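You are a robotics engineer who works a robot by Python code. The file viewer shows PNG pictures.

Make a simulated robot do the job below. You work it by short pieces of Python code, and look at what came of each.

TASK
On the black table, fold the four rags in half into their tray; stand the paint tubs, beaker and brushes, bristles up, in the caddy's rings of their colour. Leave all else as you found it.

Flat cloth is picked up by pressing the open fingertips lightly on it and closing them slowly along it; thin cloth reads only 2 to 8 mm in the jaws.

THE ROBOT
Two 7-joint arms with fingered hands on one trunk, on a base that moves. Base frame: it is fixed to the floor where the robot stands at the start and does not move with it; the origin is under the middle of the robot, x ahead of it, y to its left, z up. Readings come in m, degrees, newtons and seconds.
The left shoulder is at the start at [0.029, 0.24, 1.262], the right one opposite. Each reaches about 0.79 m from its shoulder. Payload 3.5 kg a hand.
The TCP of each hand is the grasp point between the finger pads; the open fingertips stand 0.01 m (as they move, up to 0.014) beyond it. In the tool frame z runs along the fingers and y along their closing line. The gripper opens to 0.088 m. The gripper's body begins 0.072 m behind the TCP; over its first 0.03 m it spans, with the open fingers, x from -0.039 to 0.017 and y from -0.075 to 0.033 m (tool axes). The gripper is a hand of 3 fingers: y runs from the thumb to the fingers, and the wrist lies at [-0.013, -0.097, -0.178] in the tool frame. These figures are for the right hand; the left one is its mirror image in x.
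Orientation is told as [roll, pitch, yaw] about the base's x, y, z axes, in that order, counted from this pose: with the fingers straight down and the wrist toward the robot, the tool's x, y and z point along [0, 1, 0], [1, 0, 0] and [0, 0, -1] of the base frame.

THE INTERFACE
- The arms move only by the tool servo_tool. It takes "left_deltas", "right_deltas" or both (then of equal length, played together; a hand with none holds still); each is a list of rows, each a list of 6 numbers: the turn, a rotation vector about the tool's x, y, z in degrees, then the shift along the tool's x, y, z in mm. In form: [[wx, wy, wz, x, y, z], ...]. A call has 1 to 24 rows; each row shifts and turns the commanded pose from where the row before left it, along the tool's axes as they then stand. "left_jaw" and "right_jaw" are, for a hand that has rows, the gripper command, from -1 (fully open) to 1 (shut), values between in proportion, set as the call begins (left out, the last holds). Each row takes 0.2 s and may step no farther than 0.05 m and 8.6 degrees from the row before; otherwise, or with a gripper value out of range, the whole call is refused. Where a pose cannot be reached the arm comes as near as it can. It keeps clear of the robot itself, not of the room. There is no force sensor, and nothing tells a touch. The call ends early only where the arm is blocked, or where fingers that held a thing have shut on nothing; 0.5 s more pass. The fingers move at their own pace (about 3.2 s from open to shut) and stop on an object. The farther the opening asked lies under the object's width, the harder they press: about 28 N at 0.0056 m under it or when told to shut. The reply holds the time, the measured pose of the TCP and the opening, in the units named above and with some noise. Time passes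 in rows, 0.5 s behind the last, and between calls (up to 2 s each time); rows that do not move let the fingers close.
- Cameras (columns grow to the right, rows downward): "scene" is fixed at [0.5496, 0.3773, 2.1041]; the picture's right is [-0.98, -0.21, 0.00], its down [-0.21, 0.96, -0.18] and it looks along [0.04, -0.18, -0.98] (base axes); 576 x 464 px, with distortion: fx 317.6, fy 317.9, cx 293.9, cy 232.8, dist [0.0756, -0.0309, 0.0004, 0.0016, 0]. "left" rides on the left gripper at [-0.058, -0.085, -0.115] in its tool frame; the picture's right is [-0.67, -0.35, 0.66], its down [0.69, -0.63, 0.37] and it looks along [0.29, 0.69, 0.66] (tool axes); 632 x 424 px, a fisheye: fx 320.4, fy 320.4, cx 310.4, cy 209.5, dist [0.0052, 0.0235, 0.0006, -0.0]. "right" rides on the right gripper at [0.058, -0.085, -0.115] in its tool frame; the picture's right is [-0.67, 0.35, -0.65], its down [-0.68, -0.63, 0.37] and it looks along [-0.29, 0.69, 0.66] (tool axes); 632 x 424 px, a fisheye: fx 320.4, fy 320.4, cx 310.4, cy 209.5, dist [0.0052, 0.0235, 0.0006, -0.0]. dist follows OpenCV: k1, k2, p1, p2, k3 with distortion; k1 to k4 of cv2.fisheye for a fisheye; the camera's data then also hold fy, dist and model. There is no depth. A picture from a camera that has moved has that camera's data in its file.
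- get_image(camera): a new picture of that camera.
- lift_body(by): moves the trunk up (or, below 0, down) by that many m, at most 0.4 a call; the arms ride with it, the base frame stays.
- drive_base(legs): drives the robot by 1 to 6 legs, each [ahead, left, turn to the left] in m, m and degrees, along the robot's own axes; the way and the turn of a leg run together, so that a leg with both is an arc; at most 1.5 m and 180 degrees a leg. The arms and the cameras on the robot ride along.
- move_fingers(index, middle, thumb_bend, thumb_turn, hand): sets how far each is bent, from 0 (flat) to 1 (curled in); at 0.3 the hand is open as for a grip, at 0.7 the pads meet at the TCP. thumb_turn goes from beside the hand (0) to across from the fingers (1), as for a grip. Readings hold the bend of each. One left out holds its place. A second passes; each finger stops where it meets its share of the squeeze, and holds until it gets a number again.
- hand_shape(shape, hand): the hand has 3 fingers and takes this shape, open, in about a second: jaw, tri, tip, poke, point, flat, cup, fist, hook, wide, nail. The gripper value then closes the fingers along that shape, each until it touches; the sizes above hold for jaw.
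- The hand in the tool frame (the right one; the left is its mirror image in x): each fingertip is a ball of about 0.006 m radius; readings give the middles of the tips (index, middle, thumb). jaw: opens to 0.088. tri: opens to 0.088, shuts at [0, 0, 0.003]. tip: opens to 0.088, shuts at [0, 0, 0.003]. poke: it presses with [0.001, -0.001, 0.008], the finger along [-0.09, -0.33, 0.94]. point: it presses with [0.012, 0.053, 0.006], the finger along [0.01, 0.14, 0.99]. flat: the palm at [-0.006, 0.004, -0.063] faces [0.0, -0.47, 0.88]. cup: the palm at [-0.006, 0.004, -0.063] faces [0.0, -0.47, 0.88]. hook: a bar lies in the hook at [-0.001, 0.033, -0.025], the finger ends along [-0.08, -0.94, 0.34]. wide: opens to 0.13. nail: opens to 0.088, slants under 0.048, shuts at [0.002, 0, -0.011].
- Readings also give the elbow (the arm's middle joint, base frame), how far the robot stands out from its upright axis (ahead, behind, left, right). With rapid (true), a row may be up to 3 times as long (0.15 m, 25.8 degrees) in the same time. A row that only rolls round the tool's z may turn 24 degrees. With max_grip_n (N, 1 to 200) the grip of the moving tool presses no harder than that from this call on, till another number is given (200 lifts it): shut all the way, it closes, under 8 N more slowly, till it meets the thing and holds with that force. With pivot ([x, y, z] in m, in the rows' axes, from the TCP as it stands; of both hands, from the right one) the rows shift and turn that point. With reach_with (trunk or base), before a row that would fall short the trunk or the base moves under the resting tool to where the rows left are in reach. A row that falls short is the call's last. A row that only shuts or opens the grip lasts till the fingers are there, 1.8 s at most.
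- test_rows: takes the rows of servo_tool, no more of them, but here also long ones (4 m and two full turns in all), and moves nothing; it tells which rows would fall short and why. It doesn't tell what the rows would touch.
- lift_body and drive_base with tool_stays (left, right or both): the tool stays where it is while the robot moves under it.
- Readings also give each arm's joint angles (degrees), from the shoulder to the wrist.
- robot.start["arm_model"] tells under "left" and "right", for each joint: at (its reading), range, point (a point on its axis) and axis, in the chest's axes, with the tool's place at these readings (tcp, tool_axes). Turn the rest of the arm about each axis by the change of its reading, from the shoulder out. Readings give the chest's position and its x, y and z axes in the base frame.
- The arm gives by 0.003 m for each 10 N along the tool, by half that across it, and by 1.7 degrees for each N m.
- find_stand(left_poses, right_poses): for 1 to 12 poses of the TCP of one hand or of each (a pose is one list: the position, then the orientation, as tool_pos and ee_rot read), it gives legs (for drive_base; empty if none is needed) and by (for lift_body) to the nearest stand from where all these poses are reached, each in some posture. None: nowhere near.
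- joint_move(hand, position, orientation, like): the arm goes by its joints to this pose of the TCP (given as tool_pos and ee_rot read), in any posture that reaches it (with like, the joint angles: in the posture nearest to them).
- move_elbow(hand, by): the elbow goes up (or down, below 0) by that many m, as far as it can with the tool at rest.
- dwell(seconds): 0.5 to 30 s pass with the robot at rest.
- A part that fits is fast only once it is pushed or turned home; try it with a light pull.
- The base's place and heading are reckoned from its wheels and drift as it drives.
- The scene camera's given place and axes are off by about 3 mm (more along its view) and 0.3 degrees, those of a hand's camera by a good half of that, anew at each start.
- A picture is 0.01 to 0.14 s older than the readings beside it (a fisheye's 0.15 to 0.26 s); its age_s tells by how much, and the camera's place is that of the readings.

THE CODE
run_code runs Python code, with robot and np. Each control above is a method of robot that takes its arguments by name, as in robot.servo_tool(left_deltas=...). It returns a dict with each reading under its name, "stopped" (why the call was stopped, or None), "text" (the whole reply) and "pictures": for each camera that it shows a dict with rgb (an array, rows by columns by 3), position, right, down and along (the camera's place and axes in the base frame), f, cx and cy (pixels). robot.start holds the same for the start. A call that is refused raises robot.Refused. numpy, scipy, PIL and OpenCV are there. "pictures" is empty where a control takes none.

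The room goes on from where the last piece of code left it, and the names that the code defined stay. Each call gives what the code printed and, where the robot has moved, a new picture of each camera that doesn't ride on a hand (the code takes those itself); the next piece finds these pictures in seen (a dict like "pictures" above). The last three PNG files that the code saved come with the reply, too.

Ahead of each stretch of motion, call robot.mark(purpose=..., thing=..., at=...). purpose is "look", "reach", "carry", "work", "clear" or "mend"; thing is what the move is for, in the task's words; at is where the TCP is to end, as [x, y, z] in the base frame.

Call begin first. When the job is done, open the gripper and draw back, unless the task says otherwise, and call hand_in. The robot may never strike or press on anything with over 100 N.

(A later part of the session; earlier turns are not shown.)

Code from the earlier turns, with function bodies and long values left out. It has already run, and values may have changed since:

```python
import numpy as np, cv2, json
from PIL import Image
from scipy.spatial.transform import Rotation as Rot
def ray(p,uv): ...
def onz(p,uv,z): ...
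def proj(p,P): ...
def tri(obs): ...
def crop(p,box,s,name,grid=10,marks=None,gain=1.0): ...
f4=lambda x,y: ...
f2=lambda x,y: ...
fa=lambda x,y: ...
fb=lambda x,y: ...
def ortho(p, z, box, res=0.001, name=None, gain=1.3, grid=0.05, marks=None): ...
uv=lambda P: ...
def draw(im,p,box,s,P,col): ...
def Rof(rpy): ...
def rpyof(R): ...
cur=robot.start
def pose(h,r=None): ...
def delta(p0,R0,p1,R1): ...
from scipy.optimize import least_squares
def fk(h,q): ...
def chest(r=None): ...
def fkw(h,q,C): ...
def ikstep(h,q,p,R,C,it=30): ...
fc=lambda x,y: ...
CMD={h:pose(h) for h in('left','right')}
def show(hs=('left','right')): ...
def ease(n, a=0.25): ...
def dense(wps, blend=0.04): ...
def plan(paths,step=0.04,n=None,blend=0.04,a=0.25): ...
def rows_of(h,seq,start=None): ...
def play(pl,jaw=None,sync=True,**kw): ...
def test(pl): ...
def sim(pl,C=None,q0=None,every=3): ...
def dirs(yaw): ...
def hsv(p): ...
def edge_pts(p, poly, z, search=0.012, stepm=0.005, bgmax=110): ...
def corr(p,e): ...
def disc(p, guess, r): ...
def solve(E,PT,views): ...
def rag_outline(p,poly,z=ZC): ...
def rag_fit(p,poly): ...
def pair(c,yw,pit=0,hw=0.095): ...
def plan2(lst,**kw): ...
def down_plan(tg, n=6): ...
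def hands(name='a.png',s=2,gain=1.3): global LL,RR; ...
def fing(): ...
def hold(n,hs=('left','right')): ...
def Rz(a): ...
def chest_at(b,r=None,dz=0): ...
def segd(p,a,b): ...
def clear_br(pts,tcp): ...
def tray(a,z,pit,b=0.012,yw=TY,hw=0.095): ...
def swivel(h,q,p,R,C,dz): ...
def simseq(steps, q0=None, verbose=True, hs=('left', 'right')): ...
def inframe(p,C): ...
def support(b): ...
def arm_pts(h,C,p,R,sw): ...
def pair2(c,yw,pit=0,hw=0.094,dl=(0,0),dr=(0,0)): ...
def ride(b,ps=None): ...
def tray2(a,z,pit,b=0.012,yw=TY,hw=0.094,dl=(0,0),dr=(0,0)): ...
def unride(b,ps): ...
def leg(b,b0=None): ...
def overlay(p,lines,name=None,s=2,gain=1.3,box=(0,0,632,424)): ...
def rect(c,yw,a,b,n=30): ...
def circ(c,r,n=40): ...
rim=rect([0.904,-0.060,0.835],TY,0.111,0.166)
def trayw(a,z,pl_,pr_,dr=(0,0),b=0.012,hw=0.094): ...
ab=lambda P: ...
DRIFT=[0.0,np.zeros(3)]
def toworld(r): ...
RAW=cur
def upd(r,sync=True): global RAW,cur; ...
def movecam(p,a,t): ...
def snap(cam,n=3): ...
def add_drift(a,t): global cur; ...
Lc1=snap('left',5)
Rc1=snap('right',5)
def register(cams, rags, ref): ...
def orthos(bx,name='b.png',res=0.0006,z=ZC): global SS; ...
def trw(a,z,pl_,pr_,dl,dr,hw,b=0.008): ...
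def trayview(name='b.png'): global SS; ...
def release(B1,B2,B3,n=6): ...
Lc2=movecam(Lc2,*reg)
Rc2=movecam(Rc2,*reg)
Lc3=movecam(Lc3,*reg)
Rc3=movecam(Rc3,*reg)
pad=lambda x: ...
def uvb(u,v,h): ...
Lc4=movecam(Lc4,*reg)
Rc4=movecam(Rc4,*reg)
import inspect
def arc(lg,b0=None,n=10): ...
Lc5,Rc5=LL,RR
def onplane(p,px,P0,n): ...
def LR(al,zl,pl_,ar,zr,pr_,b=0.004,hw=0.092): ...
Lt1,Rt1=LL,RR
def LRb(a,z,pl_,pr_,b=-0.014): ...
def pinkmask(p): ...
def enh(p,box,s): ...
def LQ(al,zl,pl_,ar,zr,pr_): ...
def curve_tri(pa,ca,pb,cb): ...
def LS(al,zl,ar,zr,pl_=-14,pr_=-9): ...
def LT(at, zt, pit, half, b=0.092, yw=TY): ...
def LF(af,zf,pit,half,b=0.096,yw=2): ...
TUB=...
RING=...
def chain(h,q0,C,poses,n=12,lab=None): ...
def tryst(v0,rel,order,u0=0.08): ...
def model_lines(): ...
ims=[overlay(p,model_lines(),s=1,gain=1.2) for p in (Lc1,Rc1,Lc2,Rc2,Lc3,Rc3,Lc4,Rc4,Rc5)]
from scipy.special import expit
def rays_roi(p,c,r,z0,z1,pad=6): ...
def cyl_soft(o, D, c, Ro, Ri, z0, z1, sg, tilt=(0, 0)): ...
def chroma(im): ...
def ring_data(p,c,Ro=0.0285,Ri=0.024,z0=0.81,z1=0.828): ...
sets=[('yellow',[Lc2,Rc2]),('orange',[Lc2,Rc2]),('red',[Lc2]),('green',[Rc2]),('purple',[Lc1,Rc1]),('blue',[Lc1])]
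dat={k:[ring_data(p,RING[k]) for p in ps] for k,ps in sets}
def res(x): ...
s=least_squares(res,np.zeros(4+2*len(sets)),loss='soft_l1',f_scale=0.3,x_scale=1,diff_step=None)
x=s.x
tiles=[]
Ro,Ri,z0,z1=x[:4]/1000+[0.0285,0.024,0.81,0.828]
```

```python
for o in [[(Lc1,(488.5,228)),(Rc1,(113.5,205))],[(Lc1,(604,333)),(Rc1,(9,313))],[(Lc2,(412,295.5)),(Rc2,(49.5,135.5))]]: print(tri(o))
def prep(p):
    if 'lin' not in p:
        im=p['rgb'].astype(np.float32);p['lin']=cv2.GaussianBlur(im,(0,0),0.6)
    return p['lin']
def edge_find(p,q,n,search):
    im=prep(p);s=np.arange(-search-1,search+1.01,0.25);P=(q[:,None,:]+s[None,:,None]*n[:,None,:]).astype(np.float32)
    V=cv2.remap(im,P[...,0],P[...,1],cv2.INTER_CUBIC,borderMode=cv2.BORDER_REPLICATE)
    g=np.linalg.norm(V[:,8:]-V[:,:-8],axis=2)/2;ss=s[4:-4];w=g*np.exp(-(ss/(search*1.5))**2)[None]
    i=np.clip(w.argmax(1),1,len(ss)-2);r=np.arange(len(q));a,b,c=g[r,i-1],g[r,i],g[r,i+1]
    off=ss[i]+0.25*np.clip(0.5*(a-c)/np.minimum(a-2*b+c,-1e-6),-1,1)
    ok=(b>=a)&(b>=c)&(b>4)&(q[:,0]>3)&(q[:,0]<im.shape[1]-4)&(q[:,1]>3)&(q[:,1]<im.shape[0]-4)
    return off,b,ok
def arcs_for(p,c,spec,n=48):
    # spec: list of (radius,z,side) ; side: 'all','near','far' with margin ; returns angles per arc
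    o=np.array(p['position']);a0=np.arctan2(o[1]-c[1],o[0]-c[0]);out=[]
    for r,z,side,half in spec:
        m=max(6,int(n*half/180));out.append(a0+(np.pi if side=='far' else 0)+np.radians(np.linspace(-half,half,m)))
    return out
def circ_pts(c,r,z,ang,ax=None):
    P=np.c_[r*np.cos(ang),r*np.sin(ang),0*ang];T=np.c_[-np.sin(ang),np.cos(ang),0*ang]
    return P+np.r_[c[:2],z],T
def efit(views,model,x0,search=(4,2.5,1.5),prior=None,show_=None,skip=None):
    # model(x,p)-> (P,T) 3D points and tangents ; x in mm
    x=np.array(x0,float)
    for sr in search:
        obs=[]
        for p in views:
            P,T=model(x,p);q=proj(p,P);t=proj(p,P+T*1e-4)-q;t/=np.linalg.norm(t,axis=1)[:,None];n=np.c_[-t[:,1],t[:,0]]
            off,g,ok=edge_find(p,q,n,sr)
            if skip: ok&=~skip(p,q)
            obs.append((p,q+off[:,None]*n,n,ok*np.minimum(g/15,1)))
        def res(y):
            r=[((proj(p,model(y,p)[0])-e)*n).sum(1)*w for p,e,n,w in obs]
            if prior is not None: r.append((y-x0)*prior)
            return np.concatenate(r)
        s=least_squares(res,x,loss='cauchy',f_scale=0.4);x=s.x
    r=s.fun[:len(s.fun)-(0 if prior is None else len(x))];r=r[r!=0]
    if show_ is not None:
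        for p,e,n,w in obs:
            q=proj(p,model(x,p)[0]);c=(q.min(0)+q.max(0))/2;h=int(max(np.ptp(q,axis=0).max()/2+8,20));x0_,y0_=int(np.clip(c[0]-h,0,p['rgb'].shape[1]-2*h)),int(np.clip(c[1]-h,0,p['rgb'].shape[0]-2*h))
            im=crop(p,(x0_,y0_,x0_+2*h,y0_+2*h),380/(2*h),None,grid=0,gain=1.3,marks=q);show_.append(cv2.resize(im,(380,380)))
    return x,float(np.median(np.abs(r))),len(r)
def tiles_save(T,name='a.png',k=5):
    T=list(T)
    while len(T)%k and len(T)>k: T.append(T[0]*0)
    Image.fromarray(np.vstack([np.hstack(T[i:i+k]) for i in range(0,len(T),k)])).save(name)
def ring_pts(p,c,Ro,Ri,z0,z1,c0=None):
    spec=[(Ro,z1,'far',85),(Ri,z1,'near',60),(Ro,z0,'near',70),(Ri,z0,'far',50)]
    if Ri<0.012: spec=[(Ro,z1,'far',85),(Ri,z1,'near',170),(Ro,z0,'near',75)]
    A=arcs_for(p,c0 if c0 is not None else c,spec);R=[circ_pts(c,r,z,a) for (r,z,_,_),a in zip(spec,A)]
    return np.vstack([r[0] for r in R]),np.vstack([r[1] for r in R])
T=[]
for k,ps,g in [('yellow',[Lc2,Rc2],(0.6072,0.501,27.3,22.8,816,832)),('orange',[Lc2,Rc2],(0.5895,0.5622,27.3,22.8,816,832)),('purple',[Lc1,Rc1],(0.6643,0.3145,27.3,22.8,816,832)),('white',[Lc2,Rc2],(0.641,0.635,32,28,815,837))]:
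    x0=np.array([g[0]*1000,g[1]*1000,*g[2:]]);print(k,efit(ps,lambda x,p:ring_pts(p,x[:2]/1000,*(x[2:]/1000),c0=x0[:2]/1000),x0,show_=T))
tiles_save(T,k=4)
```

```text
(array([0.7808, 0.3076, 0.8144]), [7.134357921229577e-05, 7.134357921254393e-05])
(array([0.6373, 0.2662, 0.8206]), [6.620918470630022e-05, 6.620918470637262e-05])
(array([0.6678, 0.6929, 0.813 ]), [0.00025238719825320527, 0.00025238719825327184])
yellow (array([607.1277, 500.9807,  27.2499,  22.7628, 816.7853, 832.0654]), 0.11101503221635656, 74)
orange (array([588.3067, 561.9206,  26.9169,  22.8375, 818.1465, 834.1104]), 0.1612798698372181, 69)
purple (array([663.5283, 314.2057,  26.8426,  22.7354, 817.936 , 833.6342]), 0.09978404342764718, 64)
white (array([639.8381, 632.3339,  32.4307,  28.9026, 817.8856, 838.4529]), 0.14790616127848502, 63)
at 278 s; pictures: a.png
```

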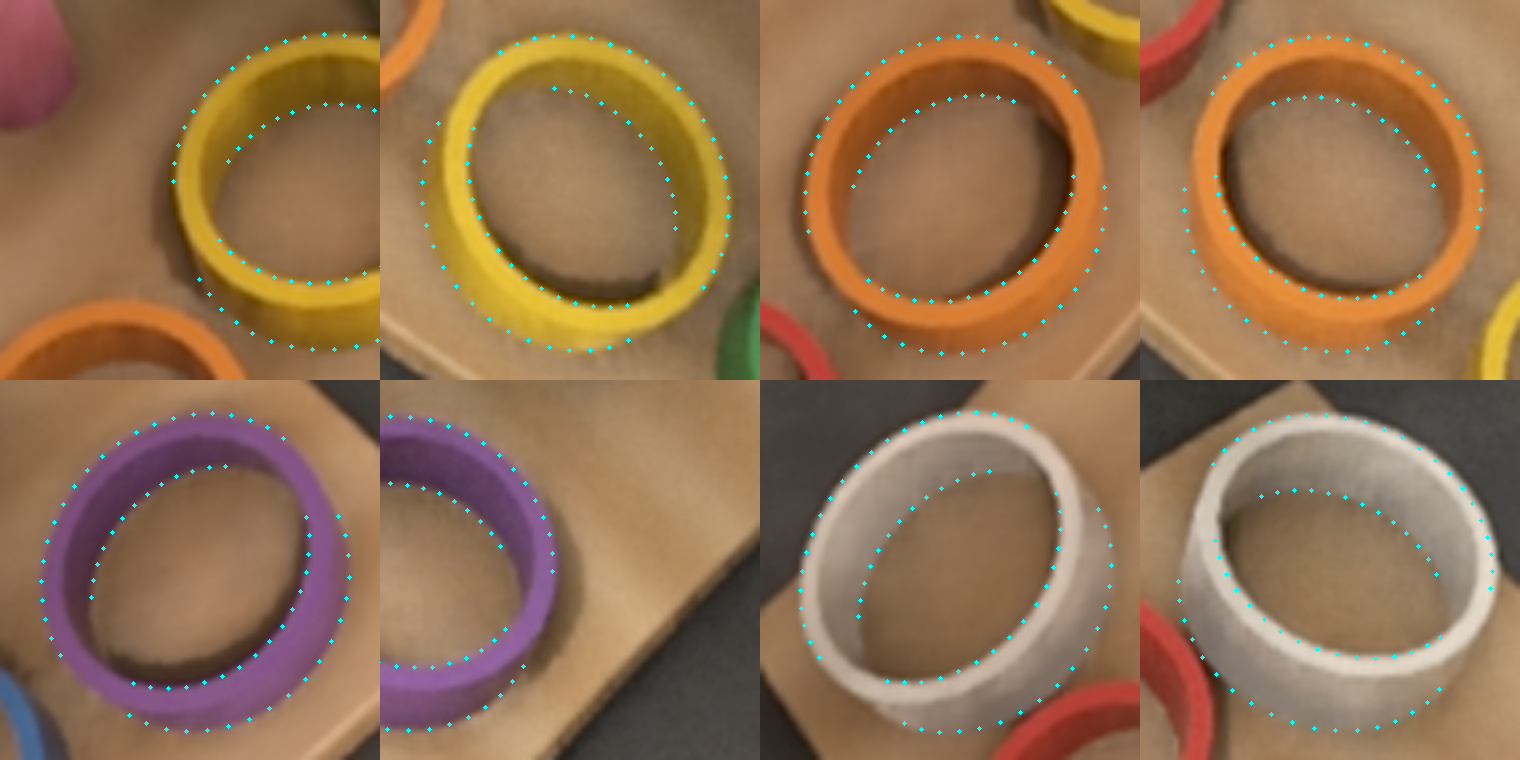

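```python
def tub_pts(p,c,RL,Rd,Rb,zt,zl,zb,c0=None,R=None):
    spec=[(RL,zt,'far',88),(Rd,zt,'near',175),(RL,zl,'near',70),(Rb,zb,'near',75)]
    A=arcs_for(p,c0 if c0 is not None else c,spec);Q=[circ_pts(c,r,z,a) for (r,z,_,_),a in zip(spec,A)]
    return np.vstack([r[0] for r in Q]),np.vstack([r[1] for r in Q])
T=[]
for k,ps in [('red',[Lc1,Rc1]),('orange',[Lc1,Rc1]),('yellow',[Lc1,Rc1]),('green',[Lt1,Rc1]),('purple',[Lc2,Rc2])]:
    x0=np.array([TUB[k][0]*1000,TUB[k][1]*1000,22,13,20.5,851,841,799]);r=efit(ps,lambda x,p:tub_pts(p,x[:2]/1000,*(x[2:]/1000),c0=x0[:2]/1000),x0,show_=T,search=(5,3,2,1.5));print(k,r[0].round(1),r[1:])
tiles_save(T,k=4)
T=[]
for k,ps,g in [('pink',[Lc2,Rc2],(0.678,0.530)),('teal',[Lc2,Rc2],(0.703,0.448)),('grey',[Lc1,Rc1],(0.728,0.364))]:
    x0=np.array([g[0]*1000,g[1]*1000,11,7,815,846]);r=efit(ps,lambda x,p:ring_pts(p,x[:2]/1000,*(x[2:]/1000),c0=x0[:2]/1000),x0,show_=T,search=(5,3,2,1.5));print(k,r[0].round(1),r[1:])
tiles_save(T,'b.png',k=3)
```

```text
red [749.5 192.7  22.1  14.7  21.7 851.2 839.1 801.7] (0.11182729431674138, 153)
orange [889.6 221.5  22.3  14.6  21.7 850.  838.6 800.6] (0.090929240472873, 154)
yellow [914.8 344.8  21.9  14.3  21.8 849.7 838.1 800.3] (0.10699869680753793, 159)
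green [662.2 139.1  19.1  13.5  20.5 850.8 830.6 803.7] (0.11531769700918165, 26)
purple [721.1 754.9  22.   14.6  22.2 851.8 839.5 803.8] (0.1772099989585969, 125)
Traceback (most recent call last):
  File "code141", line 11, in <module>
    x0=np.array([g[0]*1000,g[1]*1000,11,7,815,846]);r=efit(ps,lambda x,p:ring_pts(p,x[:2]/1000,*(x[2:]/1000),c0=x0[:2]/1000),x0,show_=T,search=(5,3,2,1.5));print(k,r[0].round(1),r[1:])
                                                      ~~~~^^^^^^^^^^^^^^^^^^^^^^^^^^^^^^^^^^^^^^^^^^^^^^^^^^^^^^^^^^^^^^^^^^^^^^^^^^^^^^^^^^^^^^^^^^^^^^^^^
  File "code140", line 37, in efit
    s=least_squares(res,x,loss='cauchy',f_scale=0.4);x=s.x
  File "code140", line 34, in res
    r=[((proj(p,model(y,p)[0])-e)*n).sum(1)*w for p,e,n,w in obs]
         ~~~~~~~~~~~~~~~~~~~~~^~
ValueError: operands could not be broadcast together with shapes (69,2) (87,2)
at 278 s; pictures: a.png
```

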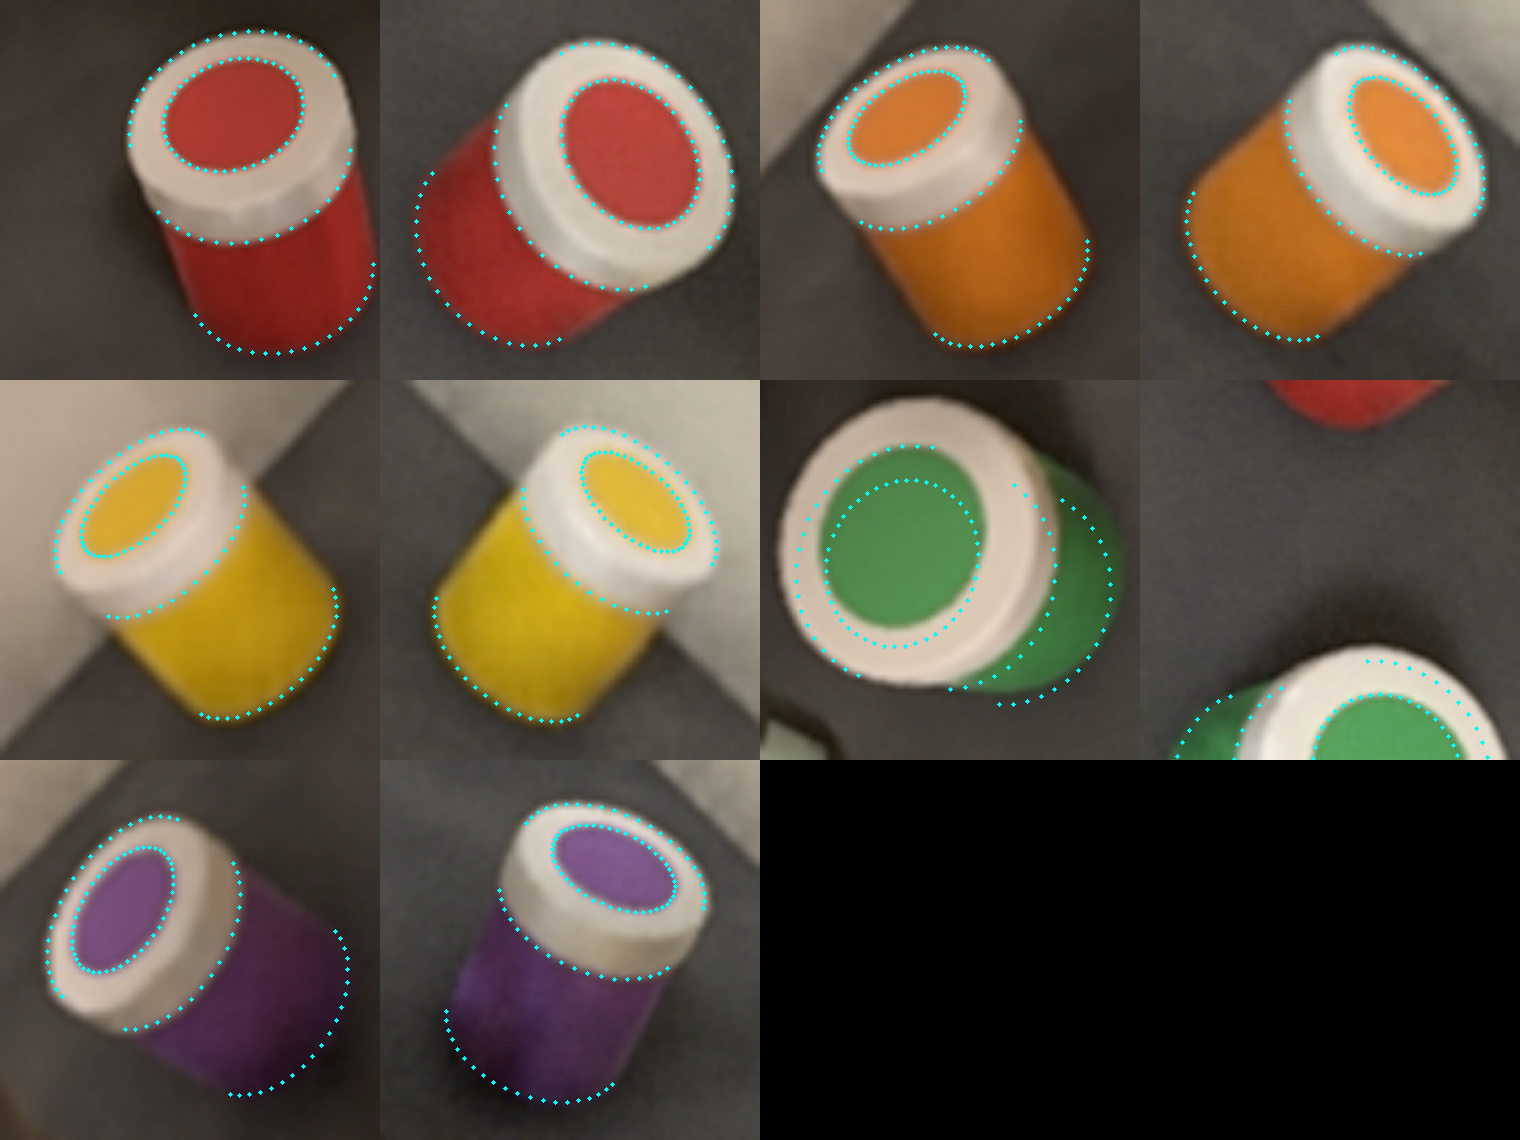

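```python
def ring_pts(p,c,Ro,Ri,z0,z1,c0=None,tube=False):
    spec=[(Ro,z1,'far',85),(Ri,z1,'near',60),(Ro,z0,'near',70),(Ri,z0,'far',50)]
    if tube: spec=[(Ro,z1,'far',85),(Ri,z1,'near',170),(Ro,z0,'near',75)]
    A=arcs_for(p,c0 if c0 is not None else c,spec);R=[circ_pts(c,r,z,a) for (r,z,_,_),a in zip(spec,A)]
    return np.vstack([r[0] for r in R]),np.vstack([r[1] for r in R])
T=[]
for k,ps,obs in [('pink',[Lc2,Rc2],[(534,166),(164.5,241)]),('teal',[Lc2,Rc2],[(585,97),(237,297.5)]),('grey',[Lc1,Rc1],[(435,283),(54,146)])]:
    g=tri(list(zip(ps,obs)))[0]
    x0=np.array([g[0]*1000,g[1]*1000,11,7,815,g[2]*1000]);r=efit(ps,lambda x,p:ring_pts(p,x[:2]/1000,*(x[2:]/1000),c0=x0[:2]/1000,tube=True),x0,show_=T,search=(4,2.5,1.5));print(k,g,r[0].round(1),r[1:])
tiles_save(T,'b.png',k=3)
BS=uvb(0.08,0.02,16.9-26)
print(leg(BS),[round(support(b),3) for b in arc(leg(BS))])
rd=ride(BS);print(rd['left'][0],rpyof(rd['left'][1]))
q=simseq([('drive',BS,{'left':rd['left'],'right':CMD['right']})]);C=chest_at(np.array(BS));sh=fkw('left',q['left'],C)[2][1]
az=lambda P: np.degrees(np.arctan2(P[1]-sh[1],P[0]-sh[0]))
ps=[];lab=[]
for nm,pt in [('yellow',-16),('orange',-10),('red',-2),('green',-2),('purple',-16)]:
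    T_=TUB[nm];G_=RING[nm];y1=az(T_);y2=np.clip(az(G_),5,25)
    ps+=[((*T_,0.92),Rof([0,pt,y1])),((*T_,0.838),Rof([0,pt,y1])),((*T_,0.9),Rof([0,pt,y1])),((*G_,0.9),Rof([0,pt,y2])),((*G_,0.85),Rof([0,pt,y2])),((*G_,0.92),Rof([0,pt,y2]))];lab+=['',nm+' %.0f'%y1,'','','  ring %.0f'%y2,'']
chain('left',q['left'],C,ps,lab=lab);
```

```text
pink [0.675  0.53   0.8551] [677.2 529.5  13.2   8.8 816.5 852.4] (0.20115684519006938, 112)
teal [0.6949 0.4507 0.8584] [701.4 448.1  13.1   8.9 815.7 851.6] (0.15740788060343097, 115)
grey [0.7288 0.3637 0.8515] [729.1 364.1   8.8   8.8 809.9 851.4] (0.23281838666594182, 98)
[-0.0731, 0.1231, 14.36] [np.float64(0.312), np.float64(0.314), np.float64(0.315), np.float64(0.316), np.float64(0.316), np.float64(0.316), np.float64(0.315), np.float64(0.314), np.float64(0.313), np.float64(0.311)]
[0.7548 0.4094 0.945 ] [  0.   -10.    19.36]
drive l elb [0.378 0.514 1.1  ] wr [0.631 0.379 1.103] q [ 68.  88. -51.  95.  75. -76.  84.] brush 0.316 err 0.000 minz 1.100 minv 0.156
drive r elb [ 0.385 -0.318  1.221] wr [ 0.624 -0.179  1.143] q [ 126.   48. -114.   80.   83.  -34.   71.] brush 0.097 err 0.000 minz 1.204 minv -0.445
yellow 7 err 0.0001 [ 77.  50. -54.  38.  63. -41.  43.] sw 0.573 elb [0.485 0.372 1.017] minz 1.017
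  ring 25 err 0.0000 [ 39. 115. -59. 121.  35. -51. 125.] sw 0.340 elb [0.272 0.543 1.174] minz 1.174
orange -4 err 0.0001 [ 77.  44. -49.  49.  62. -55.  46.] sw 0.558 elb [0.492 0.344 1.006] minz 1.006
  ring 25 err 0.0001 [ 34. 121. -61. 112.  38. -30. 112.] sw 0.376 elb [0.258 0.535 1.199] minz 1.199
red -8 err 0.0001 [ 60.  54. -38.  93.  67. -85.  69.] sw 0.446 elb [0.445 0.421 0.97 ] minz 0.970
  ring 25 err 0.0002 [ 10. 125. -47.  98.  82. -10.  64.] sw 0.430 elb [0.275 0.521 1.217] minz 1.217
green -16 err 0.0550 [-66. 147.  66. 105.  67. -48.  96.] sw 0.405 elb [0.424 0.417 1.168] minz 1.168
  ring 23 err 0.0002 [-66. 116.  56. 109.  68. -54. 100.] sw 0.388 elb [0.307 0.53  1.163] minz 1.163
purple 44 err 0.2266 [-66. 138.  25.  36. 164. -11.  13.] sw 0.576 elb [0.389 0.469 1.157] minz 1.157
  ring 6 err 0.0509 [-36. 147.   9. 118. 164.  46. -36.] sw 0.353 elb [0.385 0.419 1.238] minz 1.238
at 278 s; pictures: b.png
```

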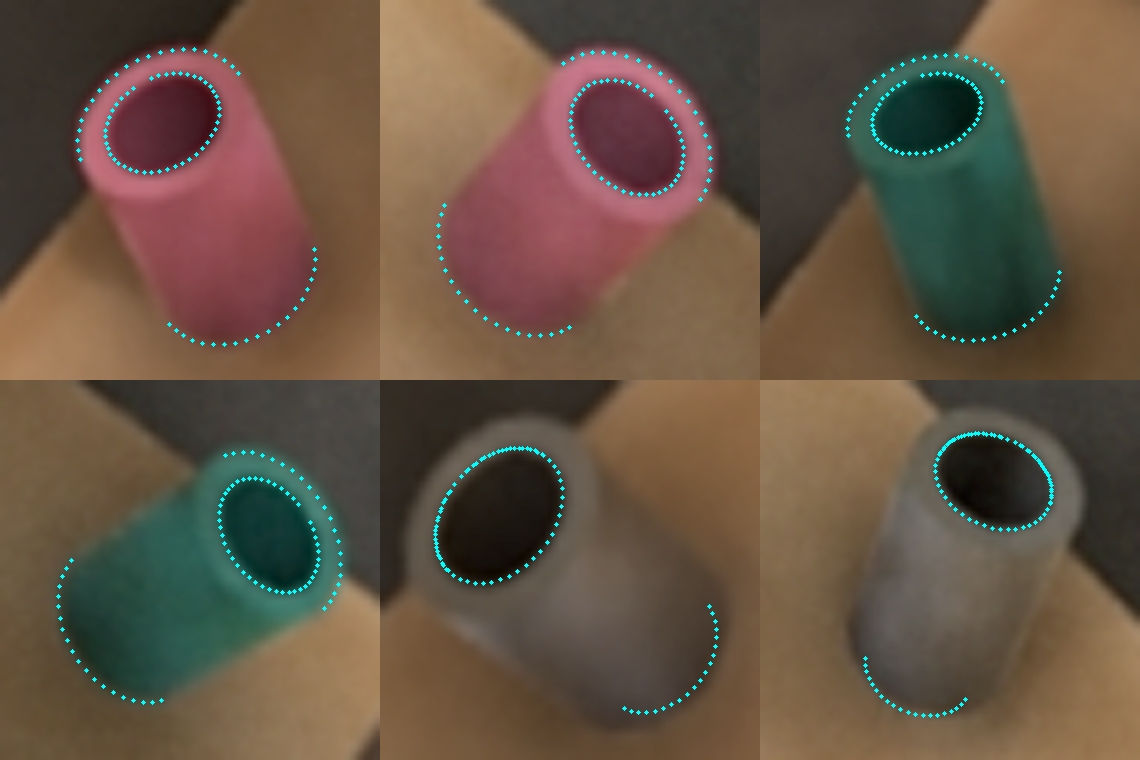

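```python
def evalseq(BS,dz,order,yfun,stay=False,verbose=False):
    C=chest_at(np.array(BS));q=np.array(cur['left_joint angles'],float)
    if stay: q=simseq([('d',BS,dict(CMD))],verbose=False)['left']
    p,R=fkw('left',q,C)[:2]
    if dz: q=swivel('left',q,p,R,C,dz)
    sh=fkw('left',q,C)[2][1];az=lambda P: np.degrees(np.arctan2(P[1]-sh[1],P[0]-sh[0]))
    prev=(p,R);st=[]
    for nm,pt in order:
        T_=TUB[nm];G_=RING[nm];y1=az(T_);y2=yfun(az(G_))
        for P,y in [((*T_,0.92),y1),((*T_,0.838),y1),((*T_,0.9),y1),((*G_,0.9),y2),((*G_,0.854),y2),((*G_,0.92),y2)]:
            nx=(np.array(P,float),Rof([0,pt,y]));F=dense([prev,nx])[0];n=max(2,int(np.linalg.norm(nx[0]-prev[0])/0.04))
            for t in np.linspace(0,1,n+1)[1:]:
                q,e=ikstep('left',q,*F(t),C,it=12);pts=fkw('left',q,C)[2];st.append([e,q[0],q[1],abs(q[5]),pts[3][2],q[3]])
            prev=nx
            if verbose and P[2]<0.86: print(nm,round(y),q.round(0),pts[3].round(3))
    st=np.array(st);return 'err %.3f q1min %.0f q2max %.0f q6min %.0f elbz %.3f..%.3f q4min %.0f'%(st[:,0].max(),st[:,1].min(),st[:,2].max(),st[:,3].min(),st[:,4].min(),st[:,4].max(),st[:,5].min())
od=[('yellow',-17),('orange',-12),('red',-3),('green',-3),('purple',-17)]
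for v0,rel in [(0.02,-26),(0.05,-24)]:
    BS=uvb(0.08,v0,16.9+rel)
    for dz in (-0.08,-0.14):
        for nm,yf in [('az',lambda a:np.clip(a,0,50)),('17',lambda a:17),('0',lambda a:0)]:
            print(v0,rel,dz,nm,evalseq(BS,dz,od,yf))
```

```text
0.02 -26 -0.08 az err 0.229 q1min -66 q2max 147 q6min 1 elbz 0.985..1.274 q4min 32
0.02 -26 -0.08 17 err 0.229 q1min -66 q2max 147 q6min 1 elbz 0.986..1.274 q4min 32
0.02 -26 -0.08 0 err 0.269 q1min -66 q2max 147 q6min 0 elbz 0.988..1.275 q4min 32
0.02 -26 -0.14 az err 0.000 q1min -15 q2max 106 q6min 42 elbz 0.910..1.143 q4min 36
0.02 -26 -0.14 17 err 0.229 q1min -66 q2max 147 q6min 1 elbz 0.920..1.274 q4min 32
0.02 -26 -0.14 0 err 0.224 q1min -66 q2max 147 q6min 0 elbz 0.932..1.294 q4min 31
0.05 -24 -0.08 az err 0.199 q1min -66 q2max 147 q6min 2 elbz 0.980..1.268 q4min 27
0.05 -24 -0.08 17 err 0.199 q1min -66 q2max 147 q6min 3 elbz 0.981..1.268 q4min 27
0.05 -24 -0.08 0 err 0.198 q1min -66 q2max 147 q6min 0 elbz 0.985..1.268 q4min 27
0.05 -24 -0.14 az err 0.000 q1min -7 q2max 91 q6min 43 elbz 0.908..1.072 q4min 27
0.05 -24 -0.14 17 err 0.199 q1min -66 q2max 147 q6min 3 elbz 0.916..1.268 q4min 27
0.05 -24 -0.14 0 err 0.199 q1min -66 q2max 147 q6min 2 elbz 0.930..1.268 q4min 27
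at 278 s; pictures: none, as the robot has not moved
```

```python
BS=uvb(0.079,0.05,16.9-24)
print(leg(BS),[round(support(b),3) for b in arc(leg(BS))])
rd=ride(BS);q=simseq([('drive',BS,{'left':rd['left'],'right':CMD['right']})])
robot.mark(purpose='reach',thing='yellow paint tub',at=[0.913,0.346,0.836])
upd(robot.drive_base(legs=[leg(BS)],tool_stays='right'));show();print(RAW['text'][-60:])
LL=snap('left',6);RR=snap('right',6);SS=snap('scene',8)
def model_lines():
    return [circ((*RING[k],0.831),0.0272,24) for k in RING]+[circ((*TUB[k],0.85),0.0222,20) for k in TUB]
Image.fromarray(np.hstack([overlay(LL,model_lines(),box=(160,0,632,424)),overlay(RR,model_lines()+[rim],box=(0,0,472,424))])).save('a.png')
```

```text
[-0.0879, 0.1494, 16.36] [np.float64(0.312), np.float64(0.314), np.float64(0.316), np.float64(0.317), np.float64(0.317), np.float64(0.317), np.float64(0.315), np.float64(0.313), np.float64(0.311), np.float64(0.309)]
drive l elb [0.351 0.553 1.1  ] wr [0.61  0.427 1.103] q [ 68.  88. -51.  95.  75. -76.  84.] brush 0.321 err 0.000 minz 1.100 minv 0.163
drive r elb [ 0.377 -0.305  1.217] wr [ 0.624 -0.179  1.143] q [ 125.   53. -114.   79.   85.  -33.   65.] brush 0.097 err 0.000 minz 1.205 minv -0.444
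left [0.7332, 0.4608, 0.9447] [-0.1, -10.1, 21.24] gap 0.0568 elb [0.346, 0.551, 1.103] q [67.8, 88.0, -50.5, 94.7, 75.3, -74.7, 83.4]
right [0.7653, -0.1481, 1.0003] [-0.1, -16.9, 7.94] gap 0.0656 elb [0.372, -0.309, 1.216] q [124.1, 53.4, -113.1, 79.1, 85.5, -33.5, 64.5]
t 281.8 base [0.0585, 0.0707, np.float64(-7.26)] chest [0.1035, 0.0673, 1.0772] pitch 13.4 [-0.159, 0.295] [0.78, 0.26, 0.58, 0.42]
.2324], [0.1341, 0.991, -0.0004], [0.2303, -0.0307, 0.9726]]
at 282 s; pictures: scene, a.png
```

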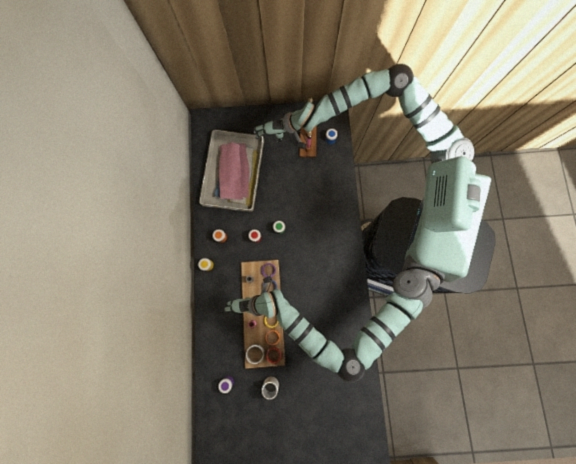

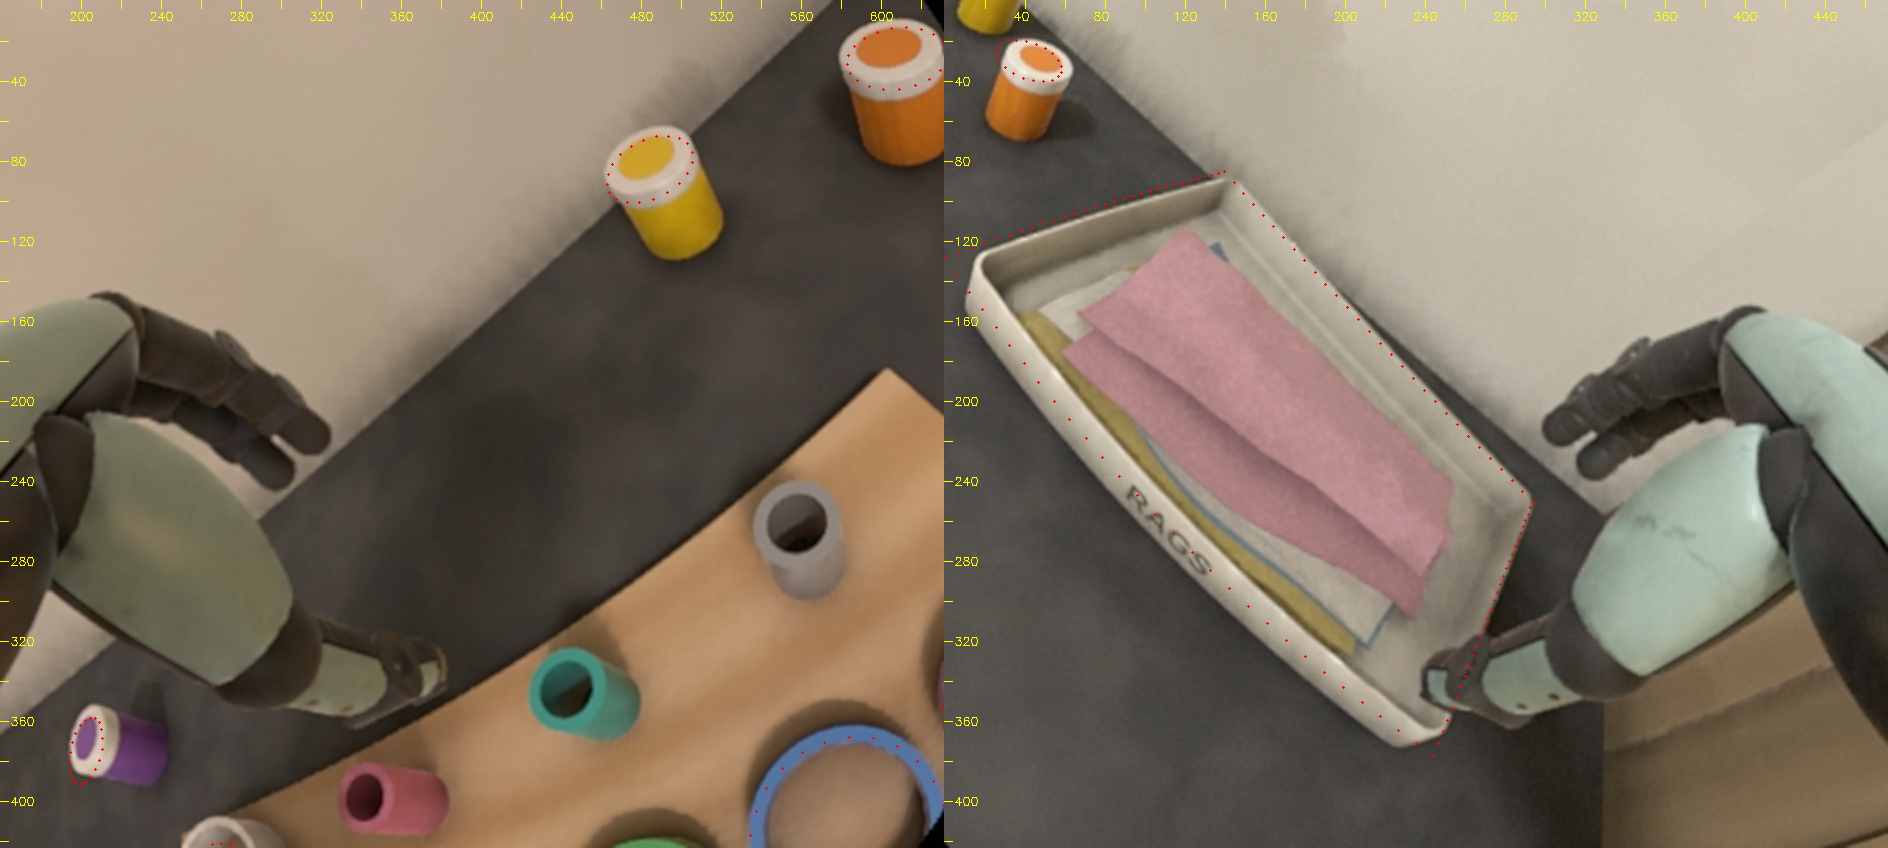

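```python
ZT=0.7985;TD=dict(RL=0.0222,Rd=0.0146,Rb=0.0216,H=0.0498,hl=0.012)
def coarse(p,model,x,rng=8,stp=1.0):
    # grid search over xy for the best edge response
    im=prep(p);best=(-1,None)
    for dx in np.arange(-rng,rng+.01,stp):
        for dy in np.arange(-rng,rng+.01,stp):
            y=np.array(x,float);y[:2]+=[dx,dy];P,T=model(y,p);q=proj(p,P);t=proj(p,P+T*1e-4)-q;t/=np.linalg.norm(t,axis=1)[:,None];n=np.c_[-t[:,1],t[:,0]]
            S=np.stack([q+n,q-n]).astype(np.float32);V=cv2.remap(im,S[...,0],S[...,1],cv2.INTER_LINEAR,borderMode=cv2.BORDER_REPLICATE)
            sc=np.sqrt(np.linalg.norm(V[0]-V[1],axis=1)).mean()
            if sc>best[0]: best=(sc,y)
    return best[1]
def fit_tub(views,c,z0=ZT,freez=False,T=None,rng=8):
    c=np.array(c[:2],float)
    m=lambda x,p:tub_pts(p,x[:2]/1000,TD['RL'],TD['Rd'],TD['Rb'],x[2]/1000+TD['H'],x[2]/1000+TD['H']-TD['hl'],x[2]/1000,c0=c)
    x0=coarse(views[0],m,[c[0]*1000,c[1]*1000,z0*1000],rng)
    x,e,n=efit(views,m,x0,prior=np.array([0,0,0.01 if freez else 30]),show_=T,search=(2.5,1.5,1.5));return x/1000,round(e,2),n
RD=dict(tub=(0.0273,0.023,0.016),white=(0.0328,0.0292,0.021),tube=(0.0132,0.0089,0.036));ZB=0.8148
def fit_ring(views,c,kind='tub',z0=None,freez=False,T=None,rng=6,skip=None):
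    c=np.array(c[:2],float);Ro,Ri,H=RD[kind];z0=z0 or ZB
    m=lambda x,p:ring_pts(p,x[:2]/1000,Ro,Ri,x[2]/1000,x[2]/1000+H,c0=c,tube=kind=='tube')
    x0=coarse(views[0],m,[c[0]*1000,c[1]*1000,z0*1000],rng)
    x,e,n=efit(views,m,x0,prior=np.array([0,0,0.01 if freez else 30]),show_=T,search=(2.5,1.5,1.5),skip=skip);return x/1000,round(e,2),n
TUBE=dict(pink=(0.6775,0.5297),teal=(0.7018,0.448),grey=(0.729,0.364))
T=[]
for k in ('yellow','orange','purple'): print(k,fit_tub([LL],TUB[k],T=T),fit_tub([LL],TUB[k],freez=True))
print('orange st',fit_tub([LL,RR],TUB['orange'],freez=True,T=T))
for k in TUBE: print(k,fit_ring([LL],TUBE[k],'tube',T=T),fit_ring([LL],TUBE[k],'tube',freez=True))
print('blue',fit_ring([LL],RING['blue'],T=T),fit_ring([LL],RING['blue'],freez=True))
tiles_save(T)
```

```text
yellow (array([0.9222, 0.3454, 0.7985]), 0.16, 57) (array([0.9188, 0.3459, 0.8012]), 0.14, 74)
orange (array([0.897 , 0.2196, 0.7985]), 0.22, 49) (array([0.8935, 0.2219, 0.8015]), 0.15, 68)
purple (array([0.7311, 0.7622, 0.7985]), 0.08, 80) (array([0.7307, 0.7595, 0.7999]), 0.08, 80)
orange st (array([0.895 , 0.2209, 0.8001]), 0.15, 69)
pink (array([0.6859, 0.5302, 0.8148]), 0.12, 67) (array([0.6857, 0.5288, 0.8165]), 0.06, 62)
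teal (array([0.7094, 0.448 , 0.8148]), 0.11, 50) (array([0.709 , 0.4474, 0.8166]), 0.13, 65)
grey (array([0.733 , 0.3661, 0.8148]), 0.23, 54) (array([0.7319, 0.3661, 0.8177]), 0.1, 65)
blue (array([0.6502, 0.3778, 0.8148]), 0.14, 7) (array([0.6503, 0.3779, 0.8153]), 0.06, 6)
at 282 s; pictures: a.png
```

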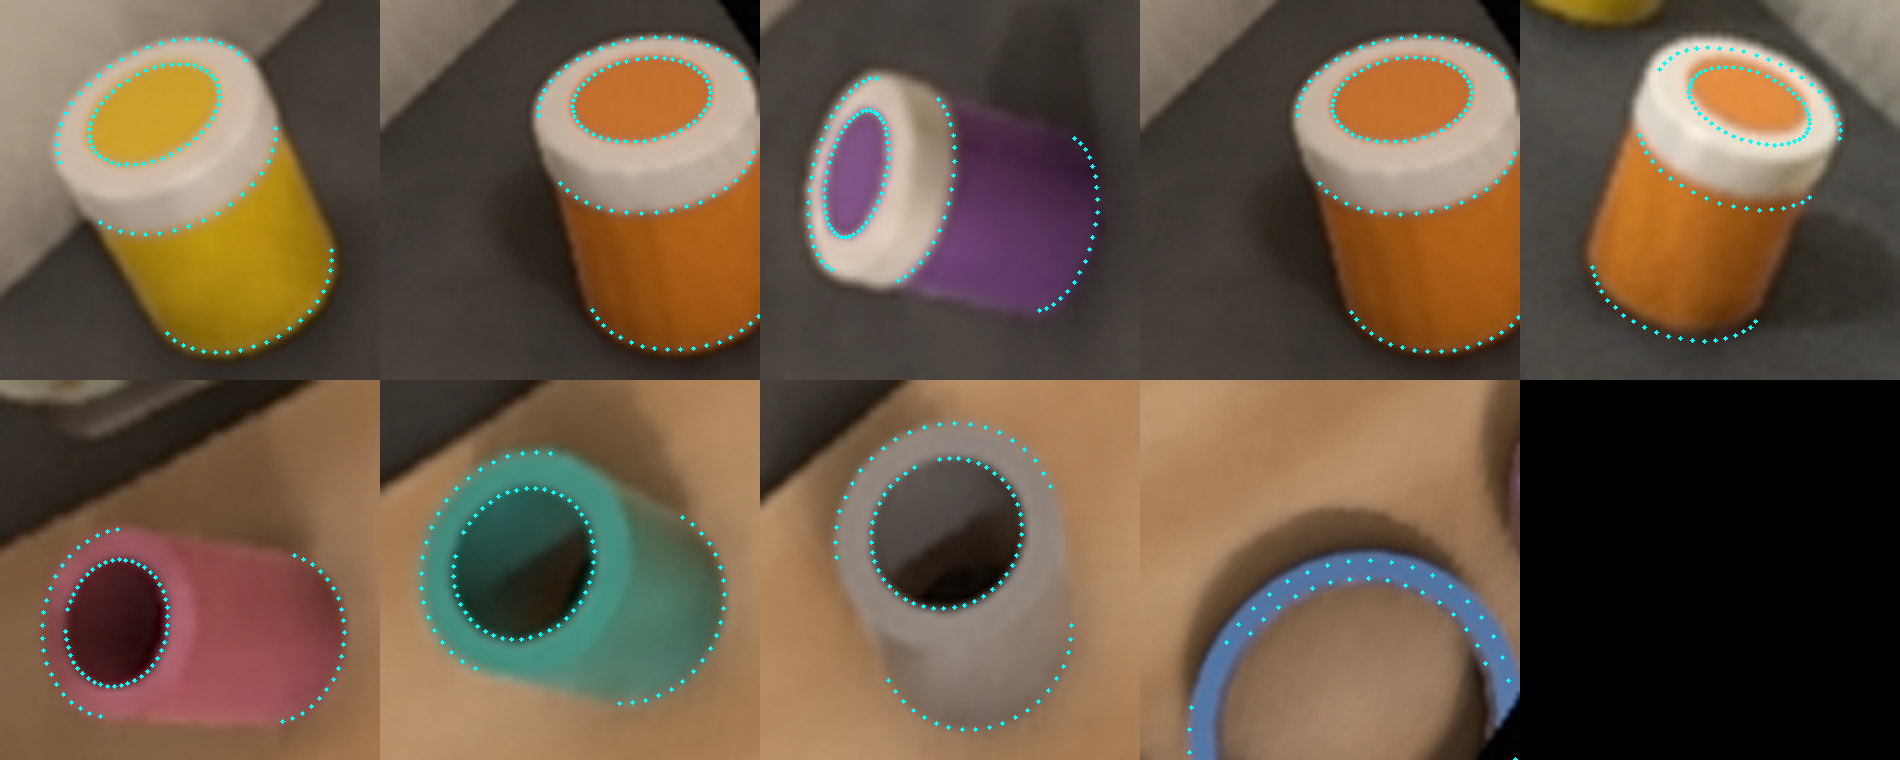

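```python
VL=[LL]
TUB.update(yellow=(0.9205,0.3456),orange=(0.8955,0.2208),purple=(0.7305,0.760),red=(0.7535,0.1935),green=(0.666,0.140))
RING.update(purple=(0.668,0.316),blue=(0.6503,0.3775),green=(0.6315,0.4395),yellow=(0.6135,0.501),orange=(0.5955,0.562),red=(0.578,0.6235),white=(0.648,0.633))
TUBE.update(pink=(0.6858,0.5295),teal=(0.7092,0.4477),grey=(0.7325,0.366))
C=chest();q0=np.array(cur['left_joint angles'],float);sh=fkw('left',q0,C)[2][1];print(sh)
az=lambda P: float(np.degrees(np.arctan2(P[1]-sh[1],P[0]-sh[0])))
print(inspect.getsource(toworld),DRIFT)
for pt in (-17,-19,-21):
    qs=swivel('left',q0,*CMD['left'],C,-0.14);y1=az(TUB['yellow'])
    qh=chain('left',qs,C,[((TUB['yellow'][0]-0.008,TUB['yellow'][1],0.895),Rof([0,pt,y1]))],lab=['hover'])
    chain('left',qh,C,[((*TUB['yellow'],0.836),Rof([0,pt,y1])),((*TUB['yellow'],0.88),Rof([0,pt,y1])),((*RING['yellow'],0.88),Rof([0,pt,az(RING['yellow'])]))],lab=['grasp','lift','ring'])
for t in np.linspace(0,1,6):
    p,R,pts,_=fkw('left',q0+(qh-q0)*t,C);print(p.round(3),rpyof(R).round(0),pts[3].round(3))
```

```text
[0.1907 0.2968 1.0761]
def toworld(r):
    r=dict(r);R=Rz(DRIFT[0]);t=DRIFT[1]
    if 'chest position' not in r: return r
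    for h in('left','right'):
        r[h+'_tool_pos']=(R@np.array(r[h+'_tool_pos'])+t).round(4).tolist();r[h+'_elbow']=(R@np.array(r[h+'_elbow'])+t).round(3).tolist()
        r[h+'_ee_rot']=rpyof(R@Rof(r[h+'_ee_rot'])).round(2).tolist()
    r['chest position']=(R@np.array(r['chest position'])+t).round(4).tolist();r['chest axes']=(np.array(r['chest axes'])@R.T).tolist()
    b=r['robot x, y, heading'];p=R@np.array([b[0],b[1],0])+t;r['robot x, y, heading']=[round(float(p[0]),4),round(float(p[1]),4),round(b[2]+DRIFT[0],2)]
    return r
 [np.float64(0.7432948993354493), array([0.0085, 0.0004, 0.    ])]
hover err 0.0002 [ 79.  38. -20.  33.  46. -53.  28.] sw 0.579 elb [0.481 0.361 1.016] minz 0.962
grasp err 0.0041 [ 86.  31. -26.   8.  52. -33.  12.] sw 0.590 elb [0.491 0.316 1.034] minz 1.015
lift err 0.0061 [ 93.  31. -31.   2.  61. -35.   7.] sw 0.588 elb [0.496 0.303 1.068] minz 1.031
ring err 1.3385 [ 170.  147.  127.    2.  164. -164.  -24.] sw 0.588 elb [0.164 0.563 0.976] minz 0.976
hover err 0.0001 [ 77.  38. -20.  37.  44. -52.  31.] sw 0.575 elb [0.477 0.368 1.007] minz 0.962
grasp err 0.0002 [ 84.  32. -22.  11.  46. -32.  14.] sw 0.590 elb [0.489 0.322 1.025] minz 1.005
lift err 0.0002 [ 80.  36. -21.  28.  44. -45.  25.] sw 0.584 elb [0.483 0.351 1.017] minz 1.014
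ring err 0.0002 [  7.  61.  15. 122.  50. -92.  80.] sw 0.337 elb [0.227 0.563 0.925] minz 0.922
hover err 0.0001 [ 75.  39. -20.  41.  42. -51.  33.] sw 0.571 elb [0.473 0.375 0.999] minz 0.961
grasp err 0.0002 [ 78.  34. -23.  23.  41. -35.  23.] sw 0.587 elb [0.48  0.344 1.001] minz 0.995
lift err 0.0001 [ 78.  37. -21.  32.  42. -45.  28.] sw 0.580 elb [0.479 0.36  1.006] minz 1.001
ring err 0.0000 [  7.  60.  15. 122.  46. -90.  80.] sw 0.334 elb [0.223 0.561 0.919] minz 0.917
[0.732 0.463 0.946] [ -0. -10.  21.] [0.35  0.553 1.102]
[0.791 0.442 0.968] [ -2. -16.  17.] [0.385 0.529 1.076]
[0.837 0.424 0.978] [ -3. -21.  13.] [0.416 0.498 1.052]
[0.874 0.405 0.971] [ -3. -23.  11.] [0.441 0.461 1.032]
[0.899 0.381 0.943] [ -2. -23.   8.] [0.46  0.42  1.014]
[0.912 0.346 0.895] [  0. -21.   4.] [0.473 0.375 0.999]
at 282 s; pictures: none, as the robot has not moved
```

```python
def toraw(p,R):
    Rd=Rz(DRIFT[0]);return Rd.T@(np.array(p)-DRIFT[1]),Rd.T@R
def jmove(h,p,R,like):
    pr,Rr=toraw(p,R)
    r=robot.joint_move(hand=h,position=[float(x) for x in pr],orientation=[float(x) for x in rpyof(Rr)],like=[float(x) for x in like])
    upd(r,sync=False);CMD[h]=(np.array(p,float),R)
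    pm,Rm=pose(h);print(h,'meas-cmd',((pm-p)*1000).round(1),Rot.from_matrix(Rm@R.T).as_rotvec(degrees=True).round(1),cur[h+'_joint angles'],r['text'][-80:] if 'short' in r['text'] else '')
y1=az(TUB['yellow']);Ry=Rof([0,-21,y1])
jmove('left',np.array([TUB['yellow'][0]-0.008,TUB['yellow'][1],0.895]),Ry,qh)
LL=snap('left',6);VL.append(LL);T=[]
print(fit_tub([LL],TUB['yellow'],T=T),fit_tub([LL],TUB['yellow'],freez=True),fit_tub([LL,VL[0]],TUB['yellow'],freez=True,T=T))
tiles_save(T,'b.png');hands();show(('left',))
```

```text
left meas-cmd [ 0.9  0.1 -0.2] [ 0.  -0.  -0.1] [74.9, 38.5, -18.1, 40.2, 41.4, -50.8, 31.1] 
(array([0.9202, 0.3489, 0.7985]), 0.15, 38) (array([0.9186, 0.3481, 0.8003]), 0.18, 45) (array([0.919 , 0.3483, 0.7998]), 0.19, 51)
left [0.9134, 0.3457, 0.8948] [0.0, -21.0, 3.74] gap 0.0568 elb [0.469, 0.371, 1.001] q [74.9, 38.5, -18.1, 40.2, 41.4, -50.8, 31.1]
t 283.7 base [0.0585, 0.0706, np.float64(-7.26)] chest [0.1036, 0.0673, 1.078] pitch 13.4 [-0.159, 0.295] [0.86, 0.26, 0.42, 0.42]
at 284 s; pictures: scene, b.png, a.png
```

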